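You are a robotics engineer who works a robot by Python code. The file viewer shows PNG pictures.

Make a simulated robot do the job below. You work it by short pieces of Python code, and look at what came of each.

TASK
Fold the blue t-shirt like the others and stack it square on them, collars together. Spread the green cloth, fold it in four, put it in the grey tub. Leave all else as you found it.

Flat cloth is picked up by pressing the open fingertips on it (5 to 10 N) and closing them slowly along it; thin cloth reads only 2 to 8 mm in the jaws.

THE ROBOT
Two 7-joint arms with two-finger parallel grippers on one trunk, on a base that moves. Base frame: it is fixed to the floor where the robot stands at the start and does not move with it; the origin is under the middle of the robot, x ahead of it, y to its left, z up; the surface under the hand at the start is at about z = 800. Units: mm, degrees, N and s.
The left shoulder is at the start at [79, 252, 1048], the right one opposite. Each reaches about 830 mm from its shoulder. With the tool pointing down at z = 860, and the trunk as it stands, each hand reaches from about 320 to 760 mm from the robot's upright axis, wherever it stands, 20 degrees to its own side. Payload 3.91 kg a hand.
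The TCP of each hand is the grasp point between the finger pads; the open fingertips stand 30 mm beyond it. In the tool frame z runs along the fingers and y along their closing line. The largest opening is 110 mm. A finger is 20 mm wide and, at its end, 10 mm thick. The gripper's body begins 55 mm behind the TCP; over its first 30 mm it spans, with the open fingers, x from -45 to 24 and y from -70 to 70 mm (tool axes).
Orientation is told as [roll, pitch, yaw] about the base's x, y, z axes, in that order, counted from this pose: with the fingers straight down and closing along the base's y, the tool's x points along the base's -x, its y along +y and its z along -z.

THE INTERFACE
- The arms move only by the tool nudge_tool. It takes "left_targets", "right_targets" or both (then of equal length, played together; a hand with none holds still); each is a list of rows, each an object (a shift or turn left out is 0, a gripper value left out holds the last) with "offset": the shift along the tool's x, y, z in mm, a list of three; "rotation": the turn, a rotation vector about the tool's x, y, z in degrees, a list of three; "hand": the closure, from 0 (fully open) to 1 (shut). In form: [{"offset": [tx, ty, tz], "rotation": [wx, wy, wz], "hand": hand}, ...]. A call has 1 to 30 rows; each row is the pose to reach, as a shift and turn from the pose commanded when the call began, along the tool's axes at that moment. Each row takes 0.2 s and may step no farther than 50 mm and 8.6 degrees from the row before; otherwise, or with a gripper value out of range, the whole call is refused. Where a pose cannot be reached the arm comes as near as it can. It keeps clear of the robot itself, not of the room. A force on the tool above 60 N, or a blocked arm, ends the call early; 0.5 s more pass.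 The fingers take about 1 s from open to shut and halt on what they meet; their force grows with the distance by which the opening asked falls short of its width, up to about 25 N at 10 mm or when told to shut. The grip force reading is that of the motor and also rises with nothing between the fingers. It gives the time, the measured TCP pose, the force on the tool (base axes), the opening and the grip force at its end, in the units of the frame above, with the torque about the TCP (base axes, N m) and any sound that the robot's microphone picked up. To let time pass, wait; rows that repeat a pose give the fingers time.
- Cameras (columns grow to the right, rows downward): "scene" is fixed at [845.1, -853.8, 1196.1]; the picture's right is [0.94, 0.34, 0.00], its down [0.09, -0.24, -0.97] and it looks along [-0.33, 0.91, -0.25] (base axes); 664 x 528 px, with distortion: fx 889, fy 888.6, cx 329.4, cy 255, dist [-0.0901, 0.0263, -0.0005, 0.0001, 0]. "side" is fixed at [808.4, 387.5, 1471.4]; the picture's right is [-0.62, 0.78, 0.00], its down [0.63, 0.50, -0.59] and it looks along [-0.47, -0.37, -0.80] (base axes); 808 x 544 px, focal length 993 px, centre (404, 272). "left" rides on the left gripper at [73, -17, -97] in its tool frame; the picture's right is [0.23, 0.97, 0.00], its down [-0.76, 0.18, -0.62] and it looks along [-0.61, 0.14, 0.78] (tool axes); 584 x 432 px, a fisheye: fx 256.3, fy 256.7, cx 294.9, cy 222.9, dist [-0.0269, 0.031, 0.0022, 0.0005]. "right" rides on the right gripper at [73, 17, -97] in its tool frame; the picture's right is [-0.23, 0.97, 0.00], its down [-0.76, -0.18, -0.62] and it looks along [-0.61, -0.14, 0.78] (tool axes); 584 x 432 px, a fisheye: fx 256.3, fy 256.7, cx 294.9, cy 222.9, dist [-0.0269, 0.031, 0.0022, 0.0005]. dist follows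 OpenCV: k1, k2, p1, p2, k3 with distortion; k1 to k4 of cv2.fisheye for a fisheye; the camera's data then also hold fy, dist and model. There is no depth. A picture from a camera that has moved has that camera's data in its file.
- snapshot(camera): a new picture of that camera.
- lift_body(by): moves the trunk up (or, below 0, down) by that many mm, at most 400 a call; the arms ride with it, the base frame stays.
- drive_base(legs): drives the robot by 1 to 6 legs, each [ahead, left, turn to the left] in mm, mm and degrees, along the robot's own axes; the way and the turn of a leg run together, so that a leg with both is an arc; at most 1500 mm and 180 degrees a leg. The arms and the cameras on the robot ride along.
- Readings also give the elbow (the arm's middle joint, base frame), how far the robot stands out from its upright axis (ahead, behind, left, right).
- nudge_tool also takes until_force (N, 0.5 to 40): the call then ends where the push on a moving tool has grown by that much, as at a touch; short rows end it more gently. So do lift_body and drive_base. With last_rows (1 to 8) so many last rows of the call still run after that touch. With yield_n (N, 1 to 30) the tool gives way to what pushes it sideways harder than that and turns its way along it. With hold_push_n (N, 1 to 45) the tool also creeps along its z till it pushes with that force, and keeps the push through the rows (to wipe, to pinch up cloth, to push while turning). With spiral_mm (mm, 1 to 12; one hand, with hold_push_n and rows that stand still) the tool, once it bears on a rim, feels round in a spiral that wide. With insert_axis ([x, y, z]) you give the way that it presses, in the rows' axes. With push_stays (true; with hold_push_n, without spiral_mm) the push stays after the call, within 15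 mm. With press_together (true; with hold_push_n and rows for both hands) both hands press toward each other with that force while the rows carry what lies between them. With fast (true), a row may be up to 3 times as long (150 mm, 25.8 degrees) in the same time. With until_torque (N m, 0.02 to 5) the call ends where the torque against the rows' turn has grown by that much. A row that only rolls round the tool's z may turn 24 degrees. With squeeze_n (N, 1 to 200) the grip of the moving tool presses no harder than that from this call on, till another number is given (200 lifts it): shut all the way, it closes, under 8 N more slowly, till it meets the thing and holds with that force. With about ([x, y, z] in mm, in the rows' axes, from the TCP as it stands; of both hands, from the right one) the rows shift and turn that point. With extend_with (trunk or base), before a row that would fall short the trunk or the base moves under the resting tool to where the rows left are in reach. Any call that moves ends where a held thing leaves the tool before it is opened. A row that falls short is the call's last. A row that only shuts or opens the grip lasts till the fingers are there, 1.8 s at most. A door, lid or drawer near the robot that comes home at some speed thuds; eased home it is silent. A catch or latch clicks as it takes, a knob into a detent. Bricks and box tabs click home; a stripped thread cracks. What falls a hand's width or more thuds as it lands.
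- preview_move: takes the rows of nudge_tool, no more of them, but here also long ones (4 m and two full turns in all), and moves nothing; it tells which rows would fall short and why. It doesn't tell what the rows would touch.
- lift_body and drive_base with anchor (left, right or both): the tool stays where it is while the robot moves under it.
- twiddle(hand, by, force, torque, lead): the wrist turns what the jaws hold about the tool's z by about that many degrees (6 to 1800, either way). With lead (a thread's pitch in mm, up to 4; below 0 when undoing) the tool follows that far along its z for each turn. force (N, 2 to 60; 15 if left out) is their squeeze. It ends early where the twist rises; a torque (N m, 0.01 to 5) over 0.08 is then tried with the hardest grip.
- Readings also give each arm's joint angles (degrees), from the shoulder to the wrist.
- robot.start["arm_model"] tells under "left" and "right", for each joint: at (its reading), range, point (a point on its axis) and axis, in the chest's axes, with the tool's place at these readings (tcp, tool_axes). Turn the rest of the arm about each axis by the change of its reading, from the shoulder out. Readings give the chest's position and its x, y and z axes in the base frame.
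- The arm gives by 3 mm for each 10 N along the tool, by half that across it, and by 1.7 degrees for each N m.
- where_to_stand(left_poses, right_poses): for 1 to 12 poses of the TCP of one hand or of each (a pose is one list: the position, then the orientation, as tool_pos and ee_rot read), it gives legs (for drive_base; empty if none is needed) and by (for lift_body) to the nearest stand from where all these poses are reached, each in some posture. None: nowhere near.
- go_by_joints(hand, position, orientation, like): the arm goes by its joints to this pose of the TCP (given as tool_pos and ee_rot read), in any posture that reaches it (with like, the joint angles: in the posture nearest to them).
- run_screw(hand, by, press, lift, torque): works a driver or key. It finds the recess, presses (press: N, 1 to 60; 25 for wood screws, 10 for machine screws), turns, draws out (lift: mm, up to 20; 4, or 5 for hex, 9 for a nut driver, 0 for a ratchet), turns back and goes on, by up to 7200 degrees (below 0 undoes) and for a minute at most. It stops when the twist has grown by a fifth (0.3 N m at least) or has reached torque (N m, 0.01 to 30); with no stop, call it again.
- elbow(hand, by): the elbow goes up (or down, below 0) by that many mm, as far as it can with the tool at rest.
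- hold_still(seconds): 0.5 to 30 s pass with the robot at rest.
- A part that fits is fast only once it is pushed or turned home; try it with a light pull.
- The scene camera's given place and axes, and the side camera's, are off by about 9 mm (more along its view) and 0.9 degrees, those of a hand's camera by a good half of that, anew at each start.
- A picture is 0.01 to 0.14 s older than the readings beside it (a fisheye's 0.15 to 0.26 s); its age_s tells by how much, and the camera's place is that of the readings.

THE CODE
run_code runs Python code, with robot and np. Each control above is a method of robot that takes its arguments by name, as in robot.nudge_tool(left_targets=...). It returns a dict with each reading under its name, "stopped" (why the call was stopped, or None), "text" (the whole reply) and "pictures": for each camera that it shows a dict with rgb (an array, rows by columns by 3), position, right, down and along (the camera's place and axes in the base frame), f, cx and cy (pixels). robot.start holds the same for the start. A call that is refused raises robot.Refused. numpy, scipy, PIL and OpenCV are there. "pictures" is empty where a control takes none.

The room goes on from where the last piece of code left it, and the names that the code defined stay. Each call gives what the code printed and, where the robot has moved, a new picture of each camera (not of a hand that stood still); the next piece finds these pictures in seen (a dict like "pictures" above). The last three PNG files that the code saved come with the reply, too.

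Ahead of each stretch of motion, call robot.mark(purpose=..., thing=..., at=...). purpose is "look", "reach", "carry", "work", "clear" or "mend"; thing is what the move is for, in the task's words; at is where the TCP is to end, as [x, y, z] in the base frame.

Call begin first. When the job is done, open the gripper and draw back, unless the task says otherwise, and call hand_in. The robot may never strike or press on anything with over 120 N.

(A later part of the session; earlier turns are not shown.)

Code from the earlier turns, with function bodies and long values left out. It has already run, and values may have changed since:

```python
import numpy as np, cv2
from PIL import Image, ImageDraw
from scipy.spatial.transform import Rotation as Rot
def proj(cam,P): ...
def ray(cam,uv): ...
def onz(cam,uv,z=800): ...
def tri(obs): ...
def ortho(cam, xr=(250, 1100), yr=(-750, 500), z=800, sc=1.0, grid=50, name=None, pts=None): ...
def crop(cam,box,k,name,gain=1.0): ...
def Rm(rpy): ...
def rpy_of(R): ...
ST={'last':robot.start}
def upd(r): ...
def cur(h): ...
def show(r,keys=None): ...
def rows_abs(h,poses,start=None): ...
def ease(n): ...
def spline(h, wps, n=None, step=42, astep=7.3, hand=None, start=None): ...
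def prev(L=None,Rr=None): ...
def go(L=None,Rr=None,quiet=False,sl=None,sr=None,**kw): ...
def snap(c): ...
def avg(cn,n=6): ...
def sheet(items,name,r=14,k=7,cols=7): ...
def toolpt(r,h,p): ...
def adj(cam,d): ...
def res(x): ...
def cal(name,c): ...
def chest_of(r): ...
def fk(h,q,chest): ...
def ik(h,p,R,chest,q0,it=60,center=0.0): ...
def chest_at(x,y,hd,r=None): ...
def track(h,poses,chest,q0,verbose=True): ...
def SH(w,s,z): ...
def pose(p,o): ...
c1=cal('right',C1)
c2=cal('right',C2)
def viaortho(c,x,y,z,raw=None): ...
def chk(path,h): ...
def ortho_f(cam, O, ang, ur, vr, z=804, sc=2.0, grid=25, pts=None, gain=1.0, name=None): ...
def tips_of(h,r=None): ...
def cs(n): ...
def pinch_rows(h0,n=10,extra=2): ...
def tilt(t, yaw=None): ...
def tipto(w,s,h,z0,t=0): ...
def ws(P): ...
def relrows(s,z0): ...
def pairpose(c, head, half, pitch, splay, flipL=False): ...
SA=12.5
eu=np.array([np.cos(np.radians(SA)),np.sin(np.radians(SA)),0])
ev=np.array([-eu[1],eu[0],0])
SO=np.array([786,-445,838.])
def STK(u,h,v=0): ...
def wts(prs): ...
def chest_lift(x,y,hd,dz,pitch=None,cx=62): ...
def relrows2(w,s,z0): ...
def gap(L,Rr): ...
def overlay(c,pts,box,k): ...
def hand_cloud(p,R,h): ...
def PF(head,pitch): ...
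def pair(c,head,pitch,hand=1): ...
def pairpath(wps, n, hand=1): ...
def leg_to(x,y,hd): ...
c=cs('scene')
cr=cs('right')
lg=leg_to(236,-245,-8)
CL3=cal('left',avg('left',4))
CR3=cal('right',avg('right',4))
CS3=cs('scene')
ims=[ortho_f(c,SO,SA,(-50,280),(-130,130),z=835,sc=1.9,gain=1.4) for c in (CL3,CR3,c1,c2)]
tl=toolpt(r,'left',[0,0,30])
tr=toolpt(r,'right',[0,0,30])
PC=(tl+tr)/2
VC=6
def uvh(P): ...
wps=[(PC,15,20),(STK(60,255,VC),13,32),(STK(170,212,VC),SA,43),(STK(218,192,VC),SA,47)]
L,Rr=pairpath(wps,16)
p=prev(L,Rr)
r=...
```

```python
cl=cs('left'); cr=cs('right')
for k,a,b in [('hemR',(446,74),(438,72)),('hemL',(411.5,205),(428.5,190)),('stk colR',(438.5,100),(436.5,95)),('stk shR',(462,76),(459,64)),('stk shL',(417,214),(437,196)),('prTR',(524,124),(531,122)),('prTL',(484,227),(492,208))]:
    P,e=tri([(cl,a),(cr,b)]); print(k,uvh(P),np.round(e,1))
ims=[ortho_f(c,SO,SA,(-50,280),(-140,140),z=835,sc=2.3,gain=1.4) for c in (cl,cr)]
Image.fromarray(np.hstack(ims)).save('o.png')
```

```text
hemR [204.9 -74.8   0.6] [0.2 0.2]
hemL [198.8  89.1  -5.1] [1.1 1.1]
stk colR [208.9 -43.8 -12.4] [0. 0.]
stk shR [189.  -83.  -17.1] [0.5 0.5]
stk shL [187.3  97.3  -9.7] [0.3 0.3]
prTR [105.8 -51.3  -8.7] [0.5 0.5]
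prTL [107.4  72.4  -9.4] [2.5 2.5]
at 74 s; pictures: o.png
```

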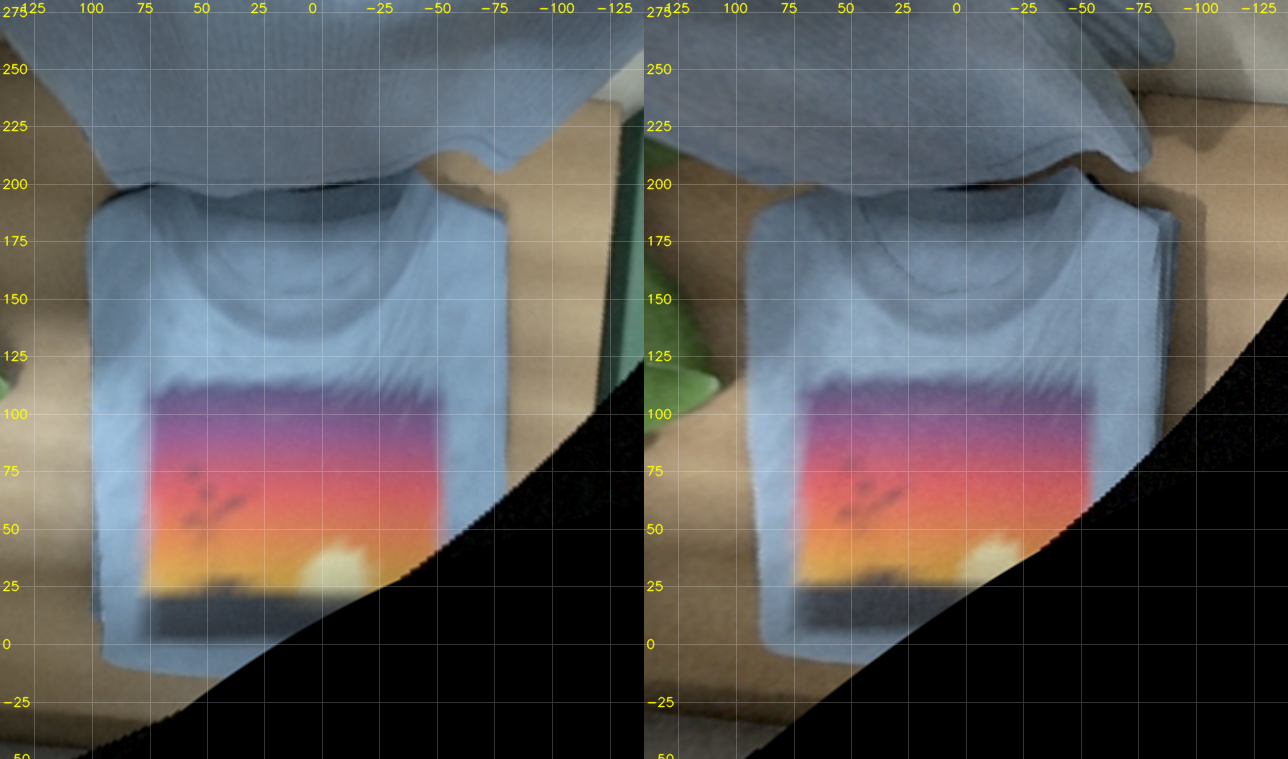

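```python
VC=7
wps=[(STK(218,192,6),SA,47)]+[(STK(u,h,VC),SA,p) for u,h,p in [(205,180,45),(180,174,43),(142,160,41),(102,128,39),(64,86,37),(36,49,35),(18,26,34)]]
L,Rr=pairpath(wps,20); chk(L,'left');chk(Rr,'right'); p=prev(L,Rr)
for h,q in (('left',L[-1]),('right',Rr[-1])):
    A=hand_cloud(q[0],q[1],h); B=A[((A-SO)@eu)<-50]; print(h,'lowest point over the tub',B[:,2].min().round())
if 'every row' in p['text']:
    robot.mark(purpose='carry',thing='blue t-shirt',at=[float(v) for v in L[-1][0]])
    r=go(L,Rr)
    cl=cs('left'); cr=cs('right')
    ims=[ortho_f(c,SO,SA,(-50,280),(-140,140),z=845,sc=2.3,gain=1.4) for c in (cl,cr)]
    Image.fromarray(np.hstack(ims)).save('o.png')
    crop(cr,(40,40,400,300),4,'c1.png',1.3)
```

```text
left rows 20 max step 14.3 1.3
right rows 20 max step 14.3 1.3
every row is in reach
left lowest point over the tub 888.0
right lowest point over the tub 884.0
t 78.1 stopped: None
  left [771.4, -376.9, 890.6] [-34.6, 10.0, 95.7] F [-0.6, -0.1, -0.4] open 8.4 gf 24.1 J [111.8, 3.1, -104.1, 89.4, -130.6, 76.3, 22.9] el [655.9, -62.1, 1123.1]
  right [801.2, -499.1, 886.7] [-34.6, -10.3, 109.5] F [0.1, 0.3, 0.0] open 6.9 gf 20.2 J [93.0, 45.5, -78.1, 98.3, 66.8, -52.6, -60.0] el [467.1, -753.1, 1059.8]
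  base [236.0, -248.3, -7.7] chest [276.6, -254.2, 1159.7] trunk [-413.0, 102.0] out [620.0, 280.0, 320.0, 540.0]
at 78 s; pictures: scene, right, left, side, o.png, c1.png
```

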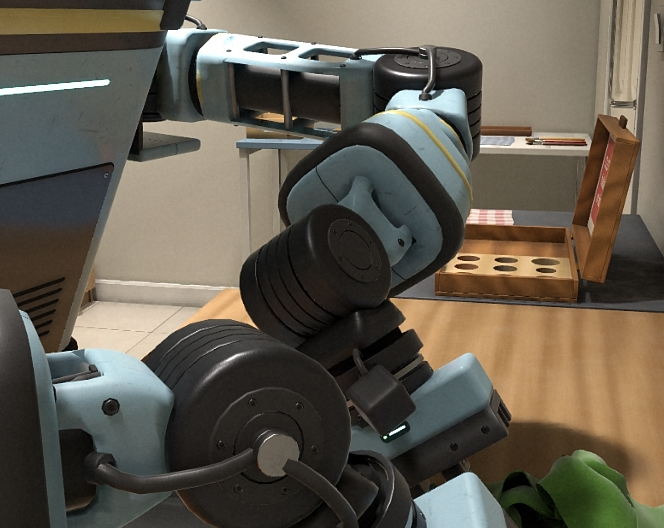

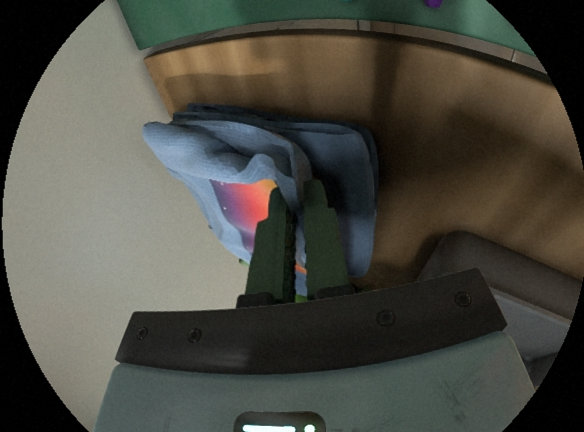

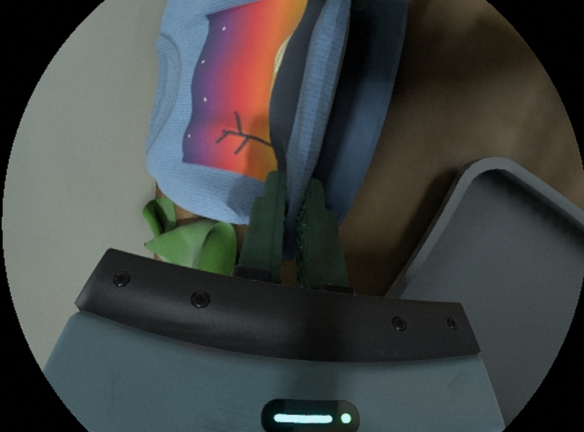

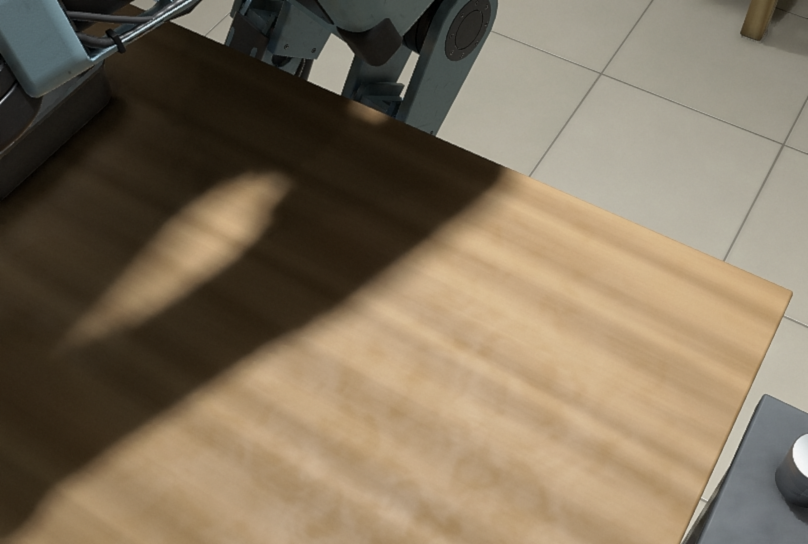

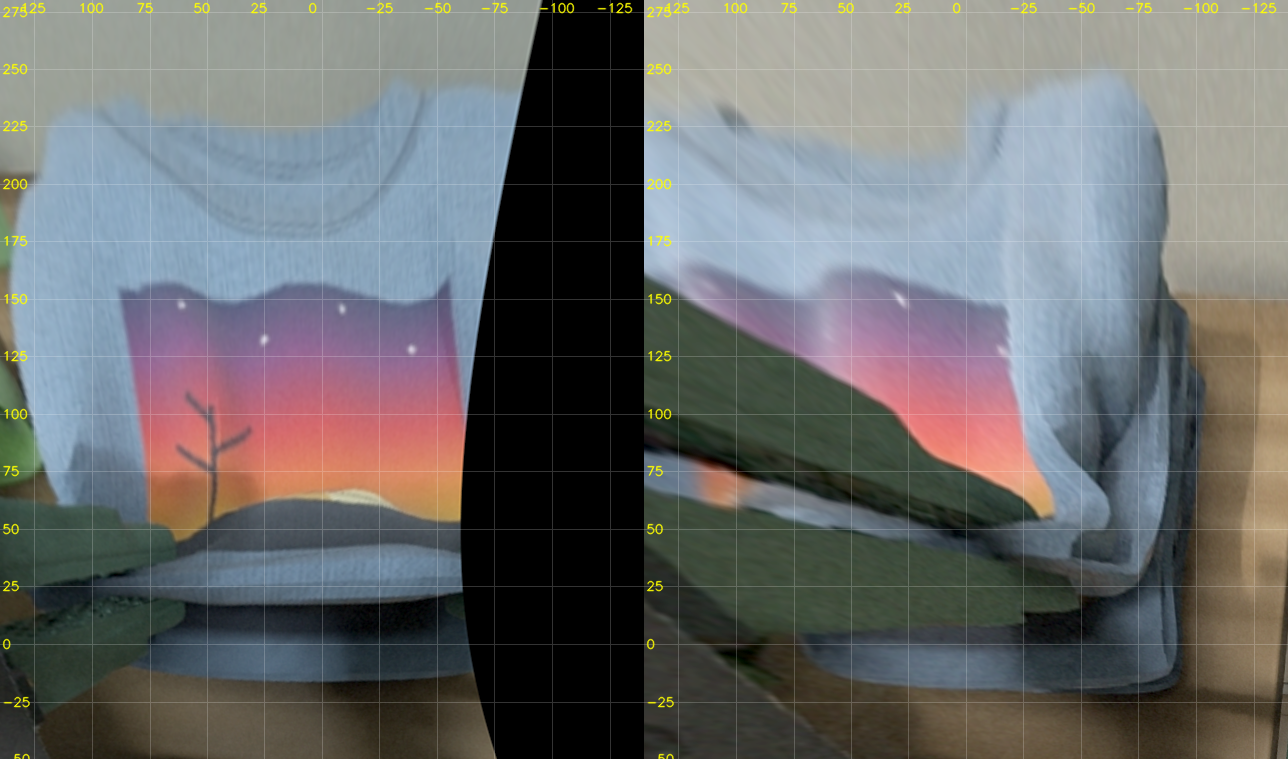

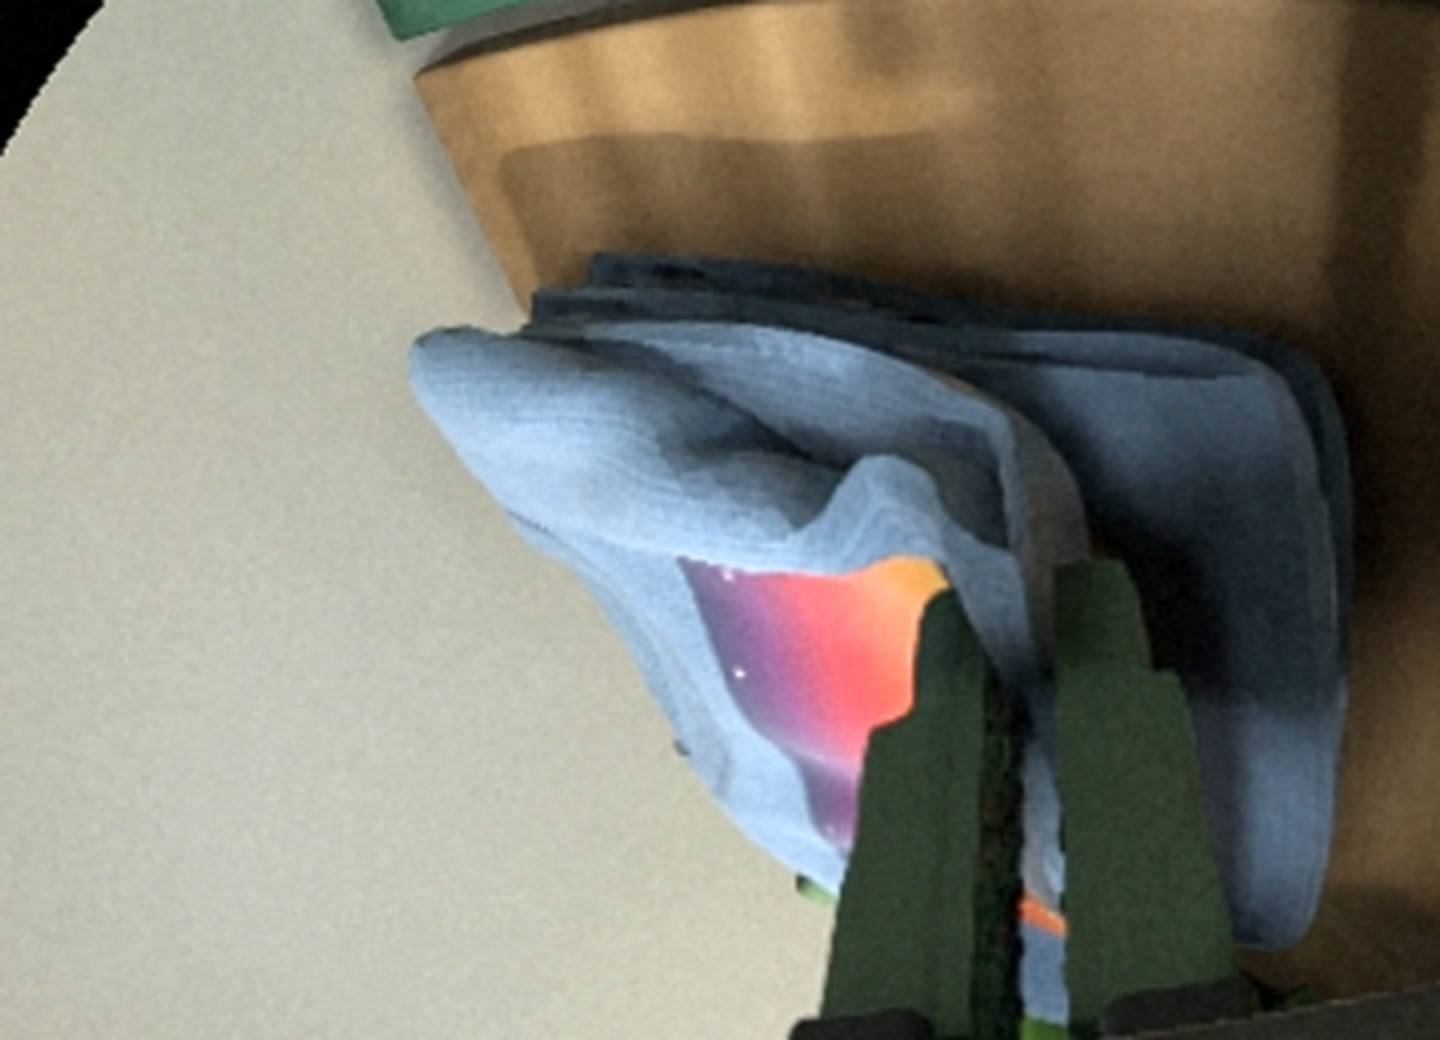

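```python
cl=cal('left',avg('left',4)); cr=cal('right',avg('right',4))
def op(c,u,v,z): return proj(c,SO*[1,1,0]+u*eu+v*ev+[0,0,z])
for k,a,b in [('prTR',(160,-55),(146,-18)),('star4',(128,-39),(127,-16)),('star3',(146,-9),(150,29)),('colR',(243,-33),(233,-5)),('colL',(237,86),(234,100)),('stk edge',(-16,0),(-20,-20))]:
    P,e=tri([(cl,op(cl,*a,845)),(cr,op(cr,*b,845))]); print(k,uvh(P),np.round(e,1))
for z in (820,828,836):
    print(z,'near edge L cam',uvh(onz(cl,op(cl,-16,0,845),z)),'R cam',uvh(onz(cr,op(cr,-19,-30,845),z)),'R corner',uvh(onz(cr,op(cr,-12,-88,845),z)),'L corner',uvh(onz(cr,op(cr,-5,68,845),z)))
crop(cl,(120,0,440,280),4,'c2.png',1.3)
print(uvh(cl['position']),uvh(cr['position']))
```

```text
prTR [118.9 -40.4  27.9] [6.9 6.9]
star4 [108.1 -32.4  20.3] [2.7 2.7]
star3 [115.6  -4.2  26.7] [2.8 2.8]
colR [199.7 -24.6  23.6] [5. 5.]
colL [215.   81.6  15.9] [2.3 2.3]
stk edge [-14.4  -1.6  -6.2] [1.1 1.1]
820 near edge L cam [-10.9  -3.2 -18. ] R cam [-10.4   1.9 -18. ] R corner [ -1.6 -70.9 -18. ] L corner [  7.1 124.8 -18. ]
828 near edge L cam [-12.5  -2.2 -10. ] R cam [-13.2  -8.3 -10. ] R corner [ -5.  -76.4 -10. ] L corner [  3.3 106.6 -10. ]
836 near edge L cam [-14.2  -1.1  -2. ] R cam [-15.9 -18.5  -2. ] R corner [ -8.3 -81.8  -2. ] L corner [-0.6 88.4 -2. ]
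[-46.3  18.8 154. ] [ -52.7 -155.   105.1]
at 78 s; pictures: c2.png
```

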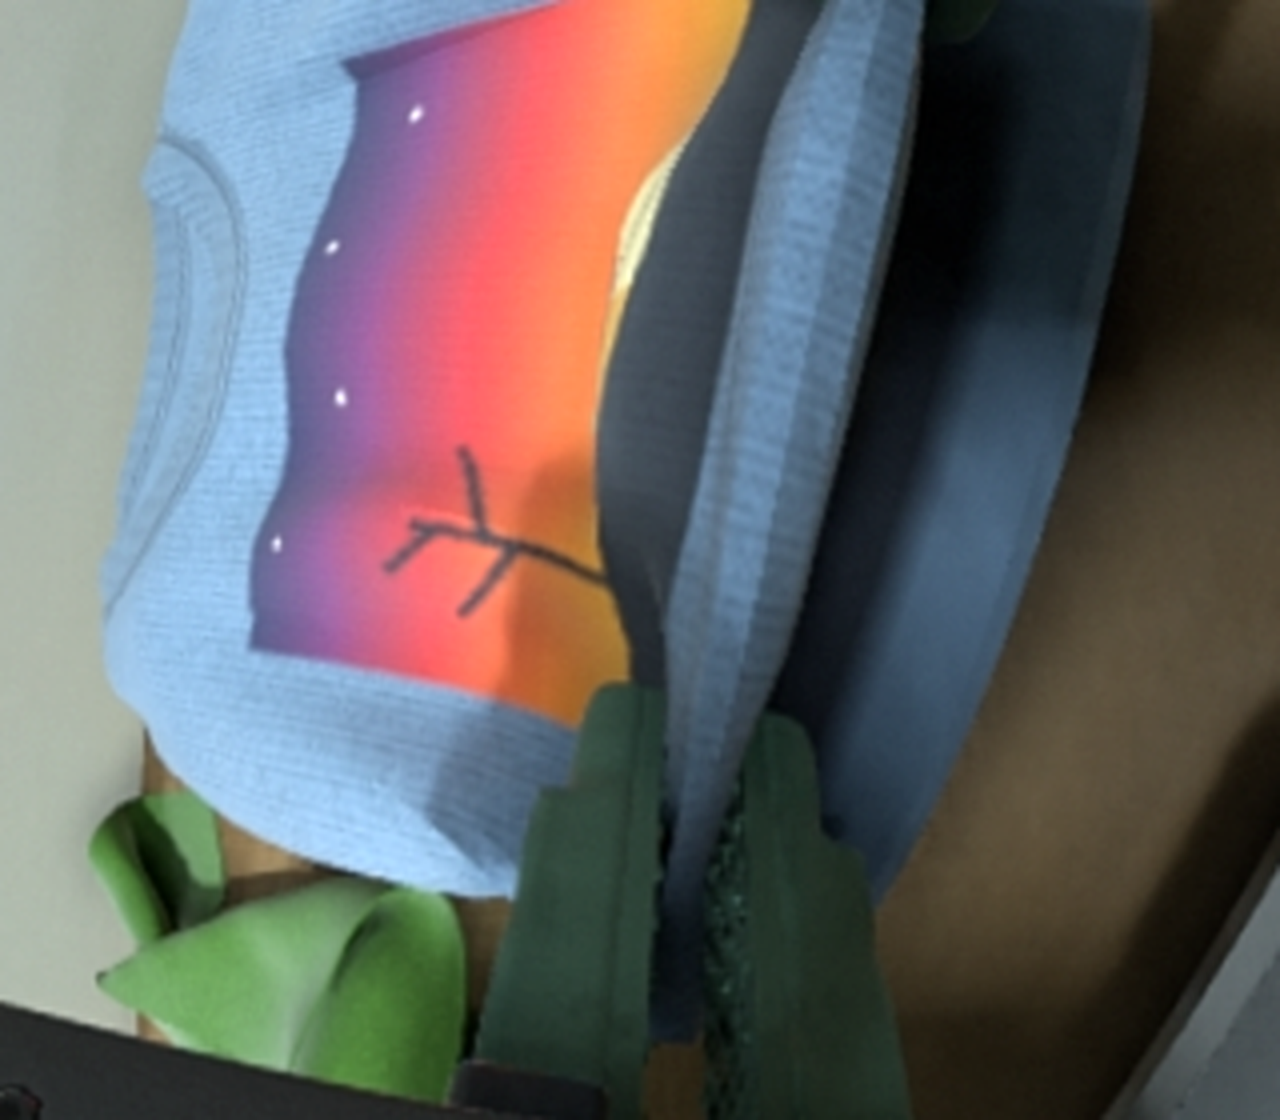

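```python
def pp(u,h,p,hand,v=7): return pair(STK(u,h,v),SA,p,hand)
seq=[pp(15,21,35,1),pp(12,16,36,1),pp(10,14,36,1)]
robot.mark(purpose='carry',thing='blue t-shirt',at=[float(v) for v in seq[-1][0][0]])
r=go([s[0] for s in seq],[s[1] for s in seq])
seq=[pp(9,16,36,0.75),pp(7,18,36,0.72),pp(4,21,36,0.70),pp(-8,30,35,0.68),pp(-24,48,32,0.62),pp(-34,78,27,0.55),pp(-30,112,21,0.5),pp(-18,138,17,0.45),pp(-10,150,15,0.45)]
L=[s[0] for s in seq]; Rr=[s[1] for s in seq]
chk(L,'left');chk(Rr,'right')
robot.mark(purpose='clear',thing='blue t-shirt',at=[float(v) for v in L[-1][0]])
r=go(L,Rr)
cl=cal('left',avg('left',3)); cr=cal('right',avg('right',3))
ims=[ortho_f(c,SO,SA,(-50,280),(-140,160),z=852,sc=2.3,gain=1.3) for c in (cl,cr)]
Image.fromarray(np.hstack(ims)).save('o.png')
```

```text
t 79.5 stopped: None
  left [763.5, -378.2, 879.3] [-37.1, 9.9, 95.4] F [1.2, 0.2, 3.3] open 8.7 gf 24.9 J [110.8, 2.1, -106.0, 90.4, -134.3, 77.4, 26.1] el [655.0, -66.8, 1116.0]
  right [793.2, -500.8, 874.3] [-36.6, -9.7, 110.0] F [1.0, 0.7, 1.9] open 6.9 gf 19.9 J [90.7, 47.1, -78.4, 100.4, 63.1, -49.6, -58.5] el [456.9, -758.0, 1053.0]
  base [236.0, -248.3, -7.7] chest [276.5, -253.8, 1159.7] trunk [-413.0, 102.0] out [620.0, 280.0, 320.0, 550.0]
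left rows 9 max step 36.1 6.0
right rows 9 max step 35.7 6.0
t 82.2 stopped: None
  left [752.4, -380.7, 1017.1] [-15.3, 11.6, 99.0] F [-0.7, 0.2, -0.4] open 60.0 gf 0.0 J [119.6, 5.9, -87.2, 86.5, -102.9, 84.3, 9.4] el [659.1, -46.9, 1176.0]
  right [781.1, -503.8, 1013.2] [-15.2, -11.7, 105.6] F [0.2, 0.0, 0.1] open 60.3 gf 0.1 J [109.8, 40.9, -74.5, 92.6, 89.2, -83.0, -60.9] el [503.1, -736.0, 1130.8]
  base [236.0, -248.3, -7.7] chest [276.9, -254.0, 1158.9] trunk [-413.0, 102.0] out [620.0, 290.0, 320.0, 520.0]
at 82 s; pictures: scene, right, left, side, o.png
```

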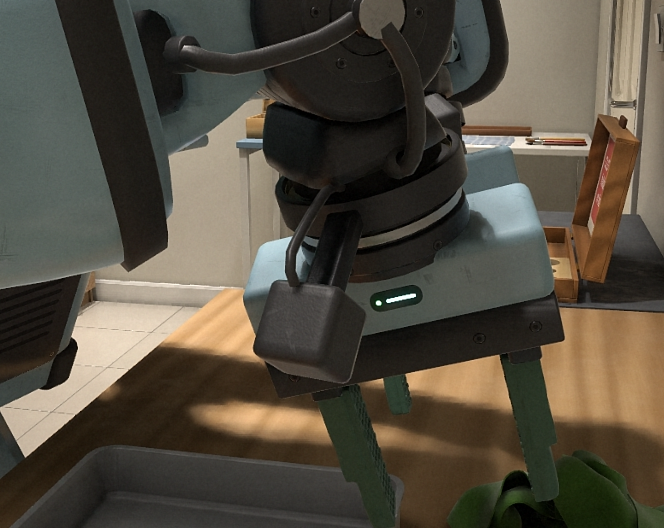

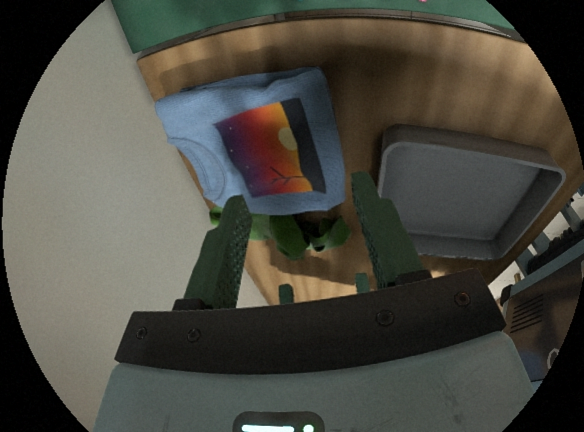

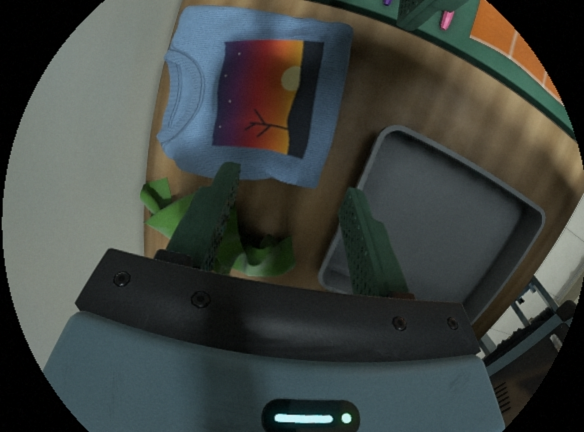

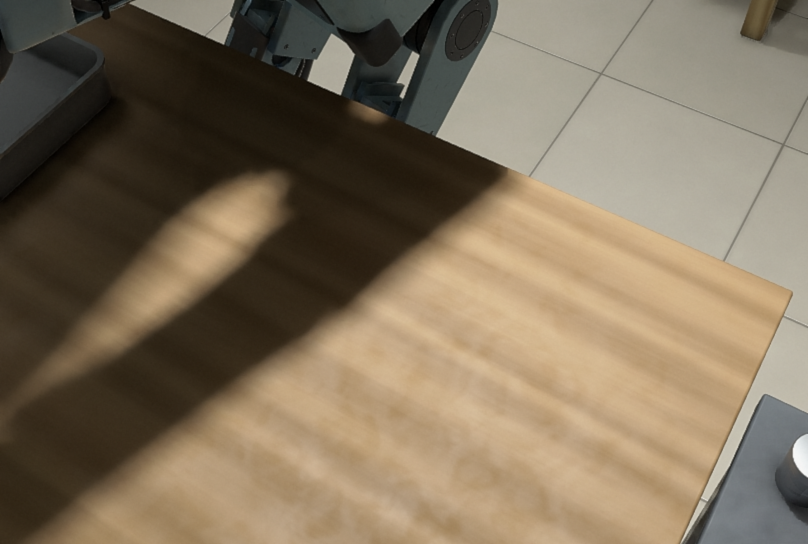

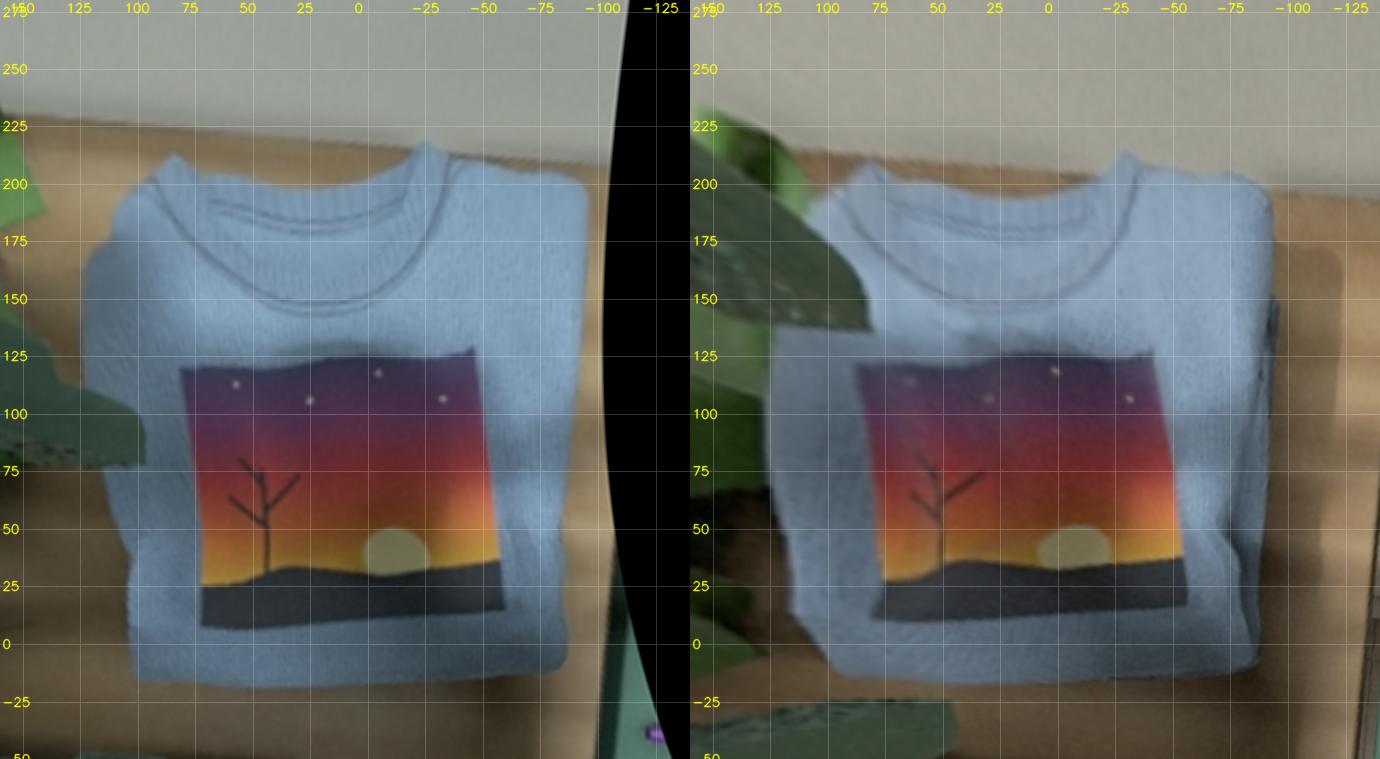

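```python
CL5,CR5=cl,cr
print(uvh(cl['position']),uvh(cr['position']))
def o2(px,py,second=False): return (280-py/2.3,160-(px-(690 if second else 0))/2.3)
for k,a,b in [('star1',(236,384),(910,381)),('star2',(310,400),(989,398)),('star3',(378,373),(1055,371)),('star4',(443,398),(1129,399)),('prTL',(180,368),(855,366)),('prTR',(475,346),(1152,348)),('prBL',(202,626),(872,618)),('prBR',(505,609),(1187,604)),('tree',(268,573),(941,567)),('colL',(174,153),(871,159)),('colR',(425,142),(1123,150)),('shR',(583,182),(1263,186)),('foldR',(563,668),(1253,670)),('neck',(320,315),(1010,312)),('edgeL',(82,300),(768,400))]:
    P,e=tri([(cl,op(cl,*o2(*a),852)),(cr,op(cr,*o2(*b,True),852))]); print(k,uvh(P),np.round(e,1))
crop(cr,(140,50,360,230),6,'c1.png',1.4)
crop(cl,(140,0,370,200),6,'c2.png',1.4)
```

```text
[-31.   18.7 290.2] [ -52.2 -154.9  247.9]
star1 [108.3  56.2  22.7] [0.2 0.2]
star2 [102.9  25.1  20.2] [0.1 0.1]
star3 [113.6  -3.6  21.5] [0.3 0.3]
star4 [105.4 -32.1  16.3] [0.4 0.4]
prTL [115.3  79.9  22.1] [0.3 0.3]
prTR [124.2 -44.4  21.4] [1. 1.]
prBL [ 7.3 69.9 24.9] [1. 1.]
prBR [ 15.1 -58.2  19.2] [0.7 0.7]
tree [29.4 42.5 23.5] [0.6 0.6]
colL [215.9  85.3  10.3] [0.6 0.6]
colR [221.9 -25.3   8.7] [0.8 0.8]
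shR [194.9 -90.7  19.4] [1.1 1.1]
foldR [-10.8 -84.8  13.8] [0.4 0.4]
neck [143.6  20.8  14. ] [0.5 0.5]
edgeL [114.5 113.2  34.2] [18.3 18.3]
at 82 s; pictures: c1.png, c2.png
```

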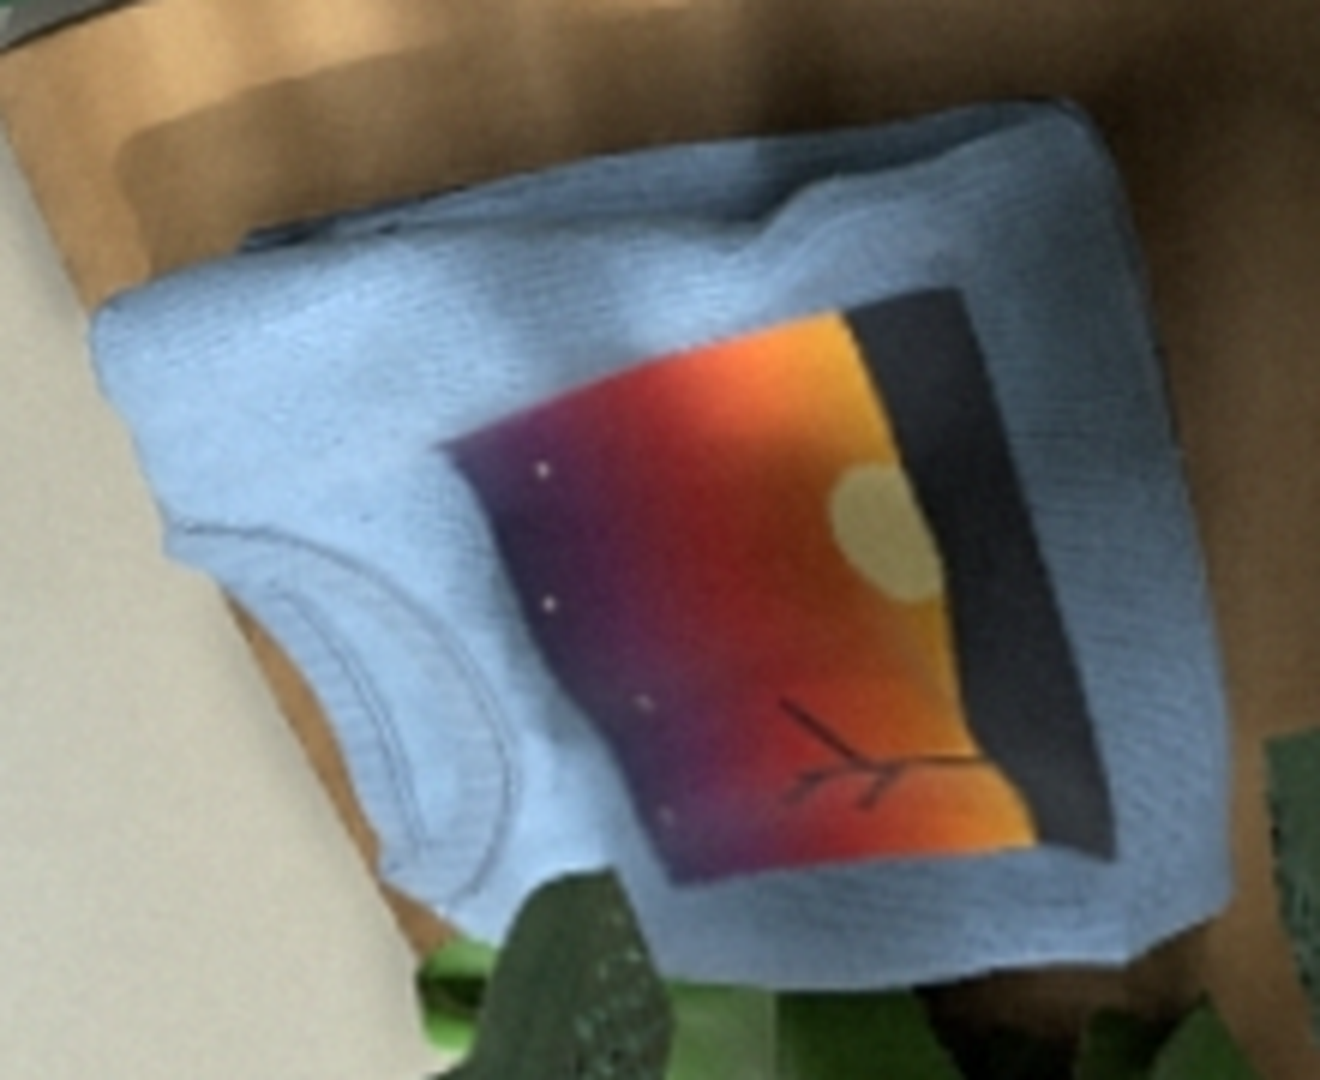

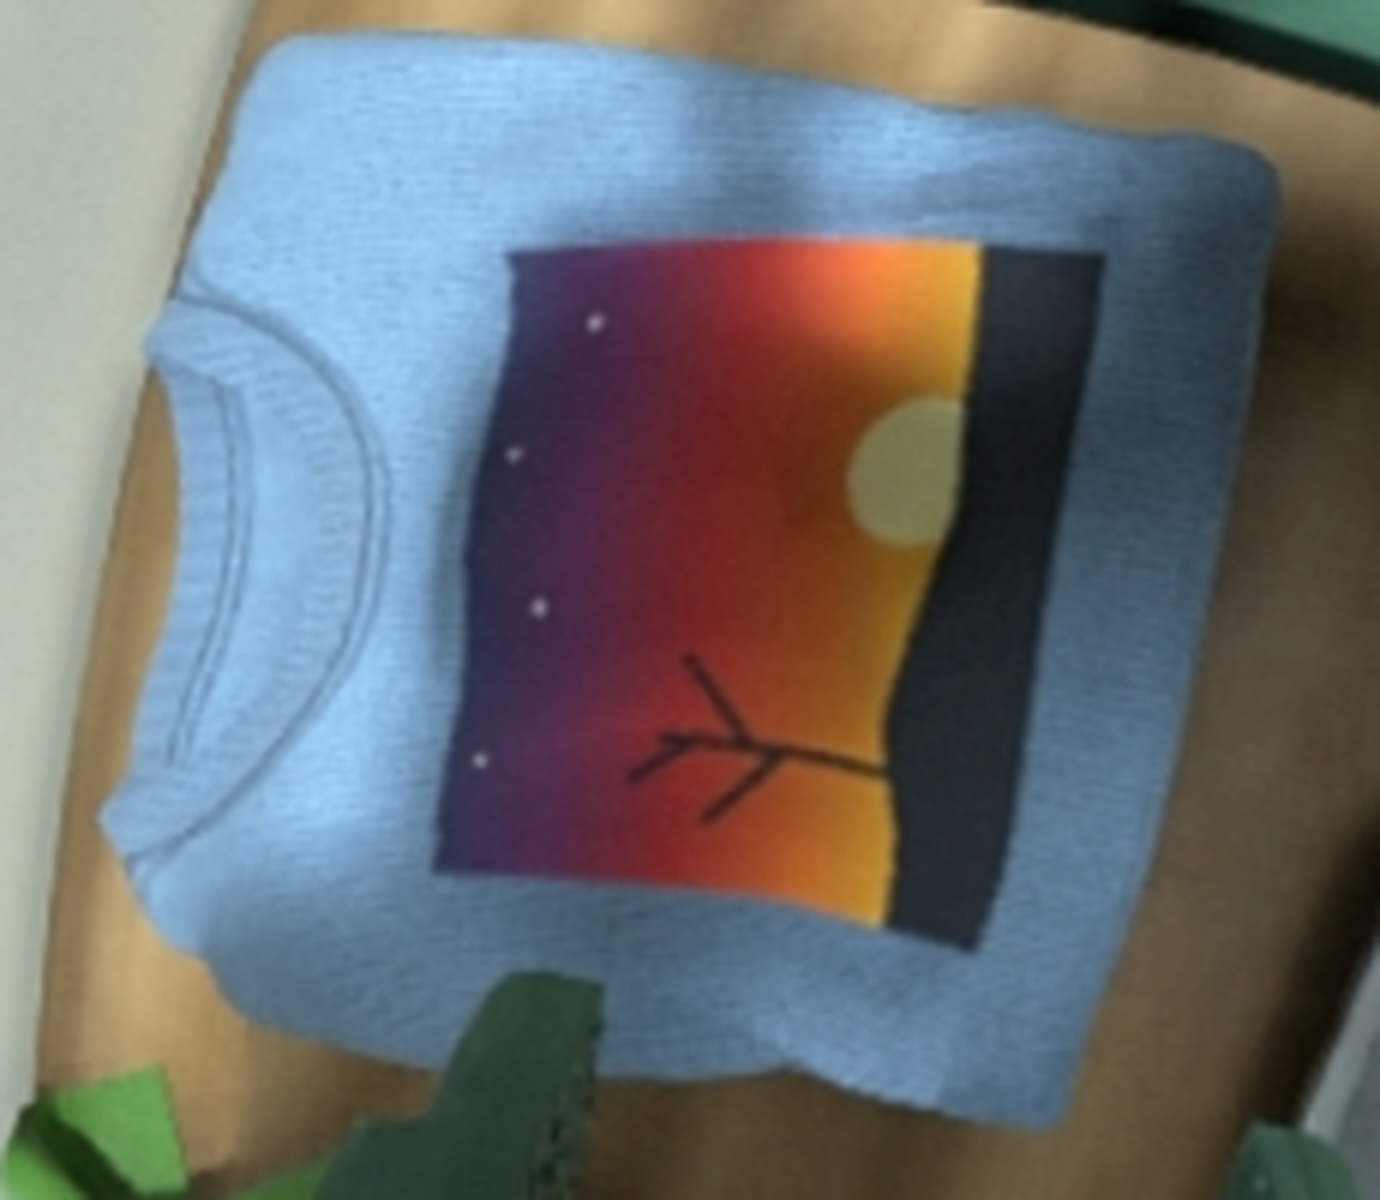

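```python
ims=[ortho_f(c,SO,SA,(-60,280),(60,360),z=812,sc=1.6,gain=1.3) for c in (CL3,c1,c2)]
Image.fromarray(np.hstack(ims)).save('o.png')
def side_pose(u,v,h,pitch,yawd=0,splay=0):
    F=PF(SA+yawd,pitch); R=F@Rot.from_euler('x',splay,degrees=True).as_matrix()@Rm([0,0,90])
    return (STK(u,h,v)-30*R[:,2],R)
HL=1-40/110; HR=1-24/110
L=spline('left',[side_pose(85,118,110,22,0,-4),side_pose(128,139,40,24),side_pose(138,138,-10,24,-2)],n=10,hand=HL)
Rr=spline('right',[side_pose(95,-92,115,26,0,4),side_pose(152,-112,45,30),side_pose(165,-111,0,31)],n=10,hand=HR)
chk(L,'left');chk(Rr,'right'); print(gap(L,Rr)); prev(L,Rr)
r=ST['last']; track('right',Rr[-1:],chest_of(r),r['right_joint angles']); track('left',L[-1:],chest_of(r),r['left_joint angles'])
print(gap([side_pose(138,109,-10,24,-2)],[side_pose(165,-92,0,31)]))
```

```text
left rows 10 max step 30.2 2.7
right rows 10 max step 30.5 3.5
[34, 49, 64, 76, 87, 97, 102, 102, 102, 101]
every row is in reach
right [ 956. -521.  864.] q [100.  18. -80.  46.  71. -53. -80.] err 0.1 0.0 elbow [ 565. -620. 1068.] wrist [ 860. -542. 1027.]
left [ 879. -283.  855.] q [ 108.    8. -101.   66. -116.   72.   -6.] err 0.1 0.0 elbow [ 658.  -34. 1103.] wrist [ 803. -297. 1029.]
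[55]
at 82 s; pictures: scene, side, o.png
```

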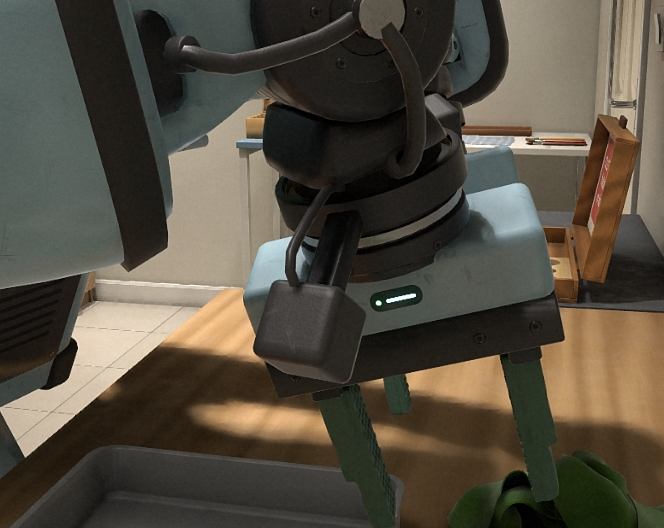

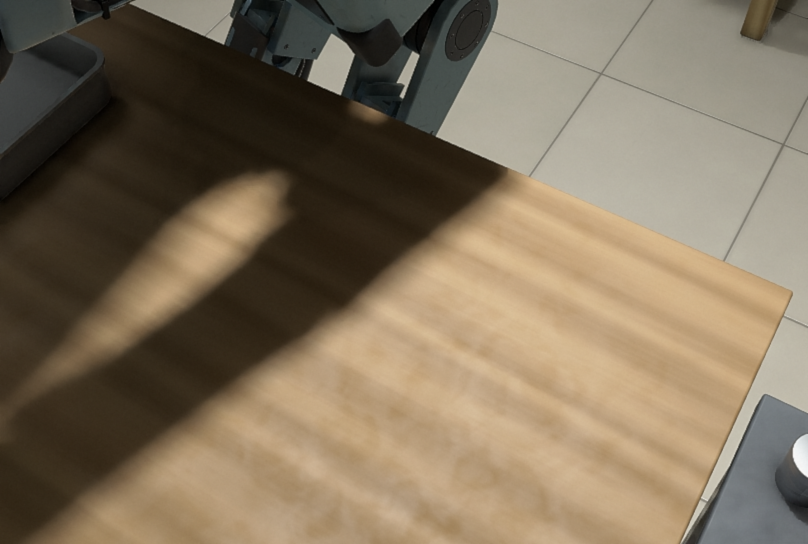

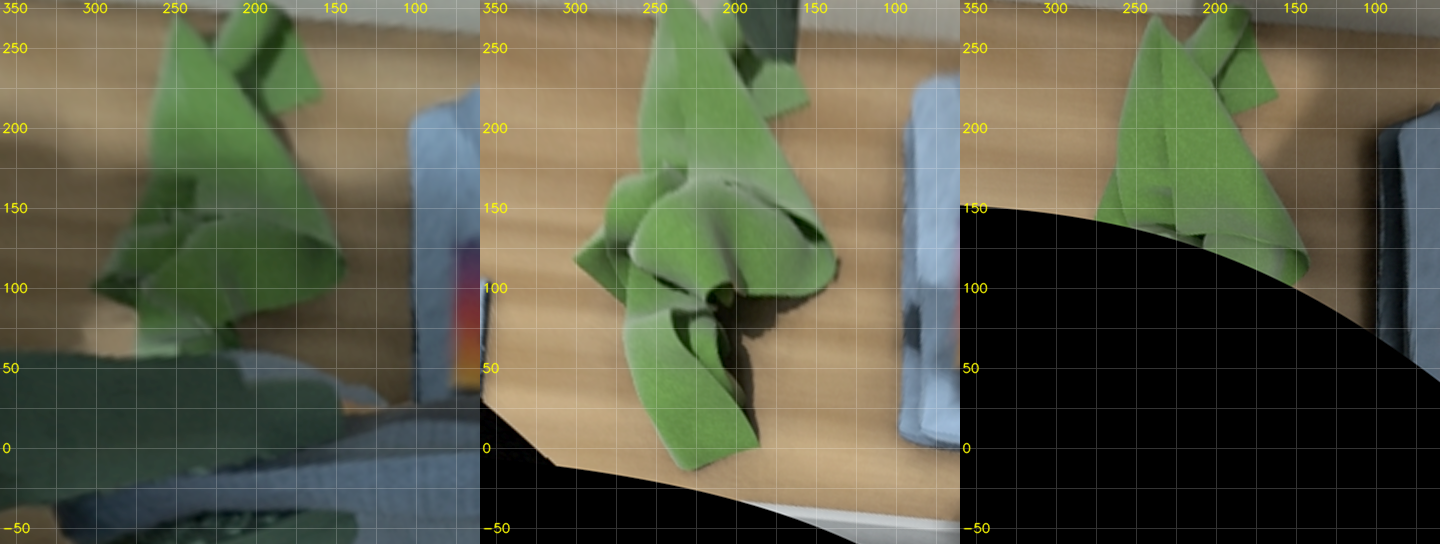

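```python
L=spline('left',[side_pose(85,118,110,22,0,-4),side_pose(128,140,40,24),side_pose(138,137,-7,24,-2)],n=10,hand=HL)
Rr=spline('right',[side_pose(95,-92,115,26,0,4),side_pose(150,-112,45,30),side_pose(162,-110,1,31)],n=10,hand=HR)
robot.mark(purpose='work',thing='blue t-shirt',at=[float(v) for v in L[-1][0]])
r=go(L,Rr)
cl=cs('left'); cr=cs('right')
crop(cl,(120,0,460,300),4,'c1.png',1.3); crop(cr,(120,40,460,300),4,'c2.png',1.3)
```

```text
t 85.1 stopped: None
  left [878.7, -282.9, 857.7] [-23.7, -0.1, 100.7] F [-0.6, 0.3, -0.2] open 39.9 gf 0.1 J [108.2, 7.8, -100.2, 66.0, -116.4, 73.0, -6.3] el [657.9, -35.0, 1103.1]
  right [952.8, -520.4, 864.2] [-31.0, -0.2, 102.5] F [0.0, -0.2, 0.2] open 24.3 gf 0.0 J [99.9, 18.4, -80.1, 47.6, 70.5, -53.0, -79.3] el [562.9, -623.9, 1067.9]
  base [236.0, -248.3, -7.7] chest [276.7, -254.0, 1159.2] trunk [-413.0, 102.0] out [780.0, 290.0, 340.0, 400.0]
at 85 s; pictures: scene, right, left, side, c1.png, c2.png
```

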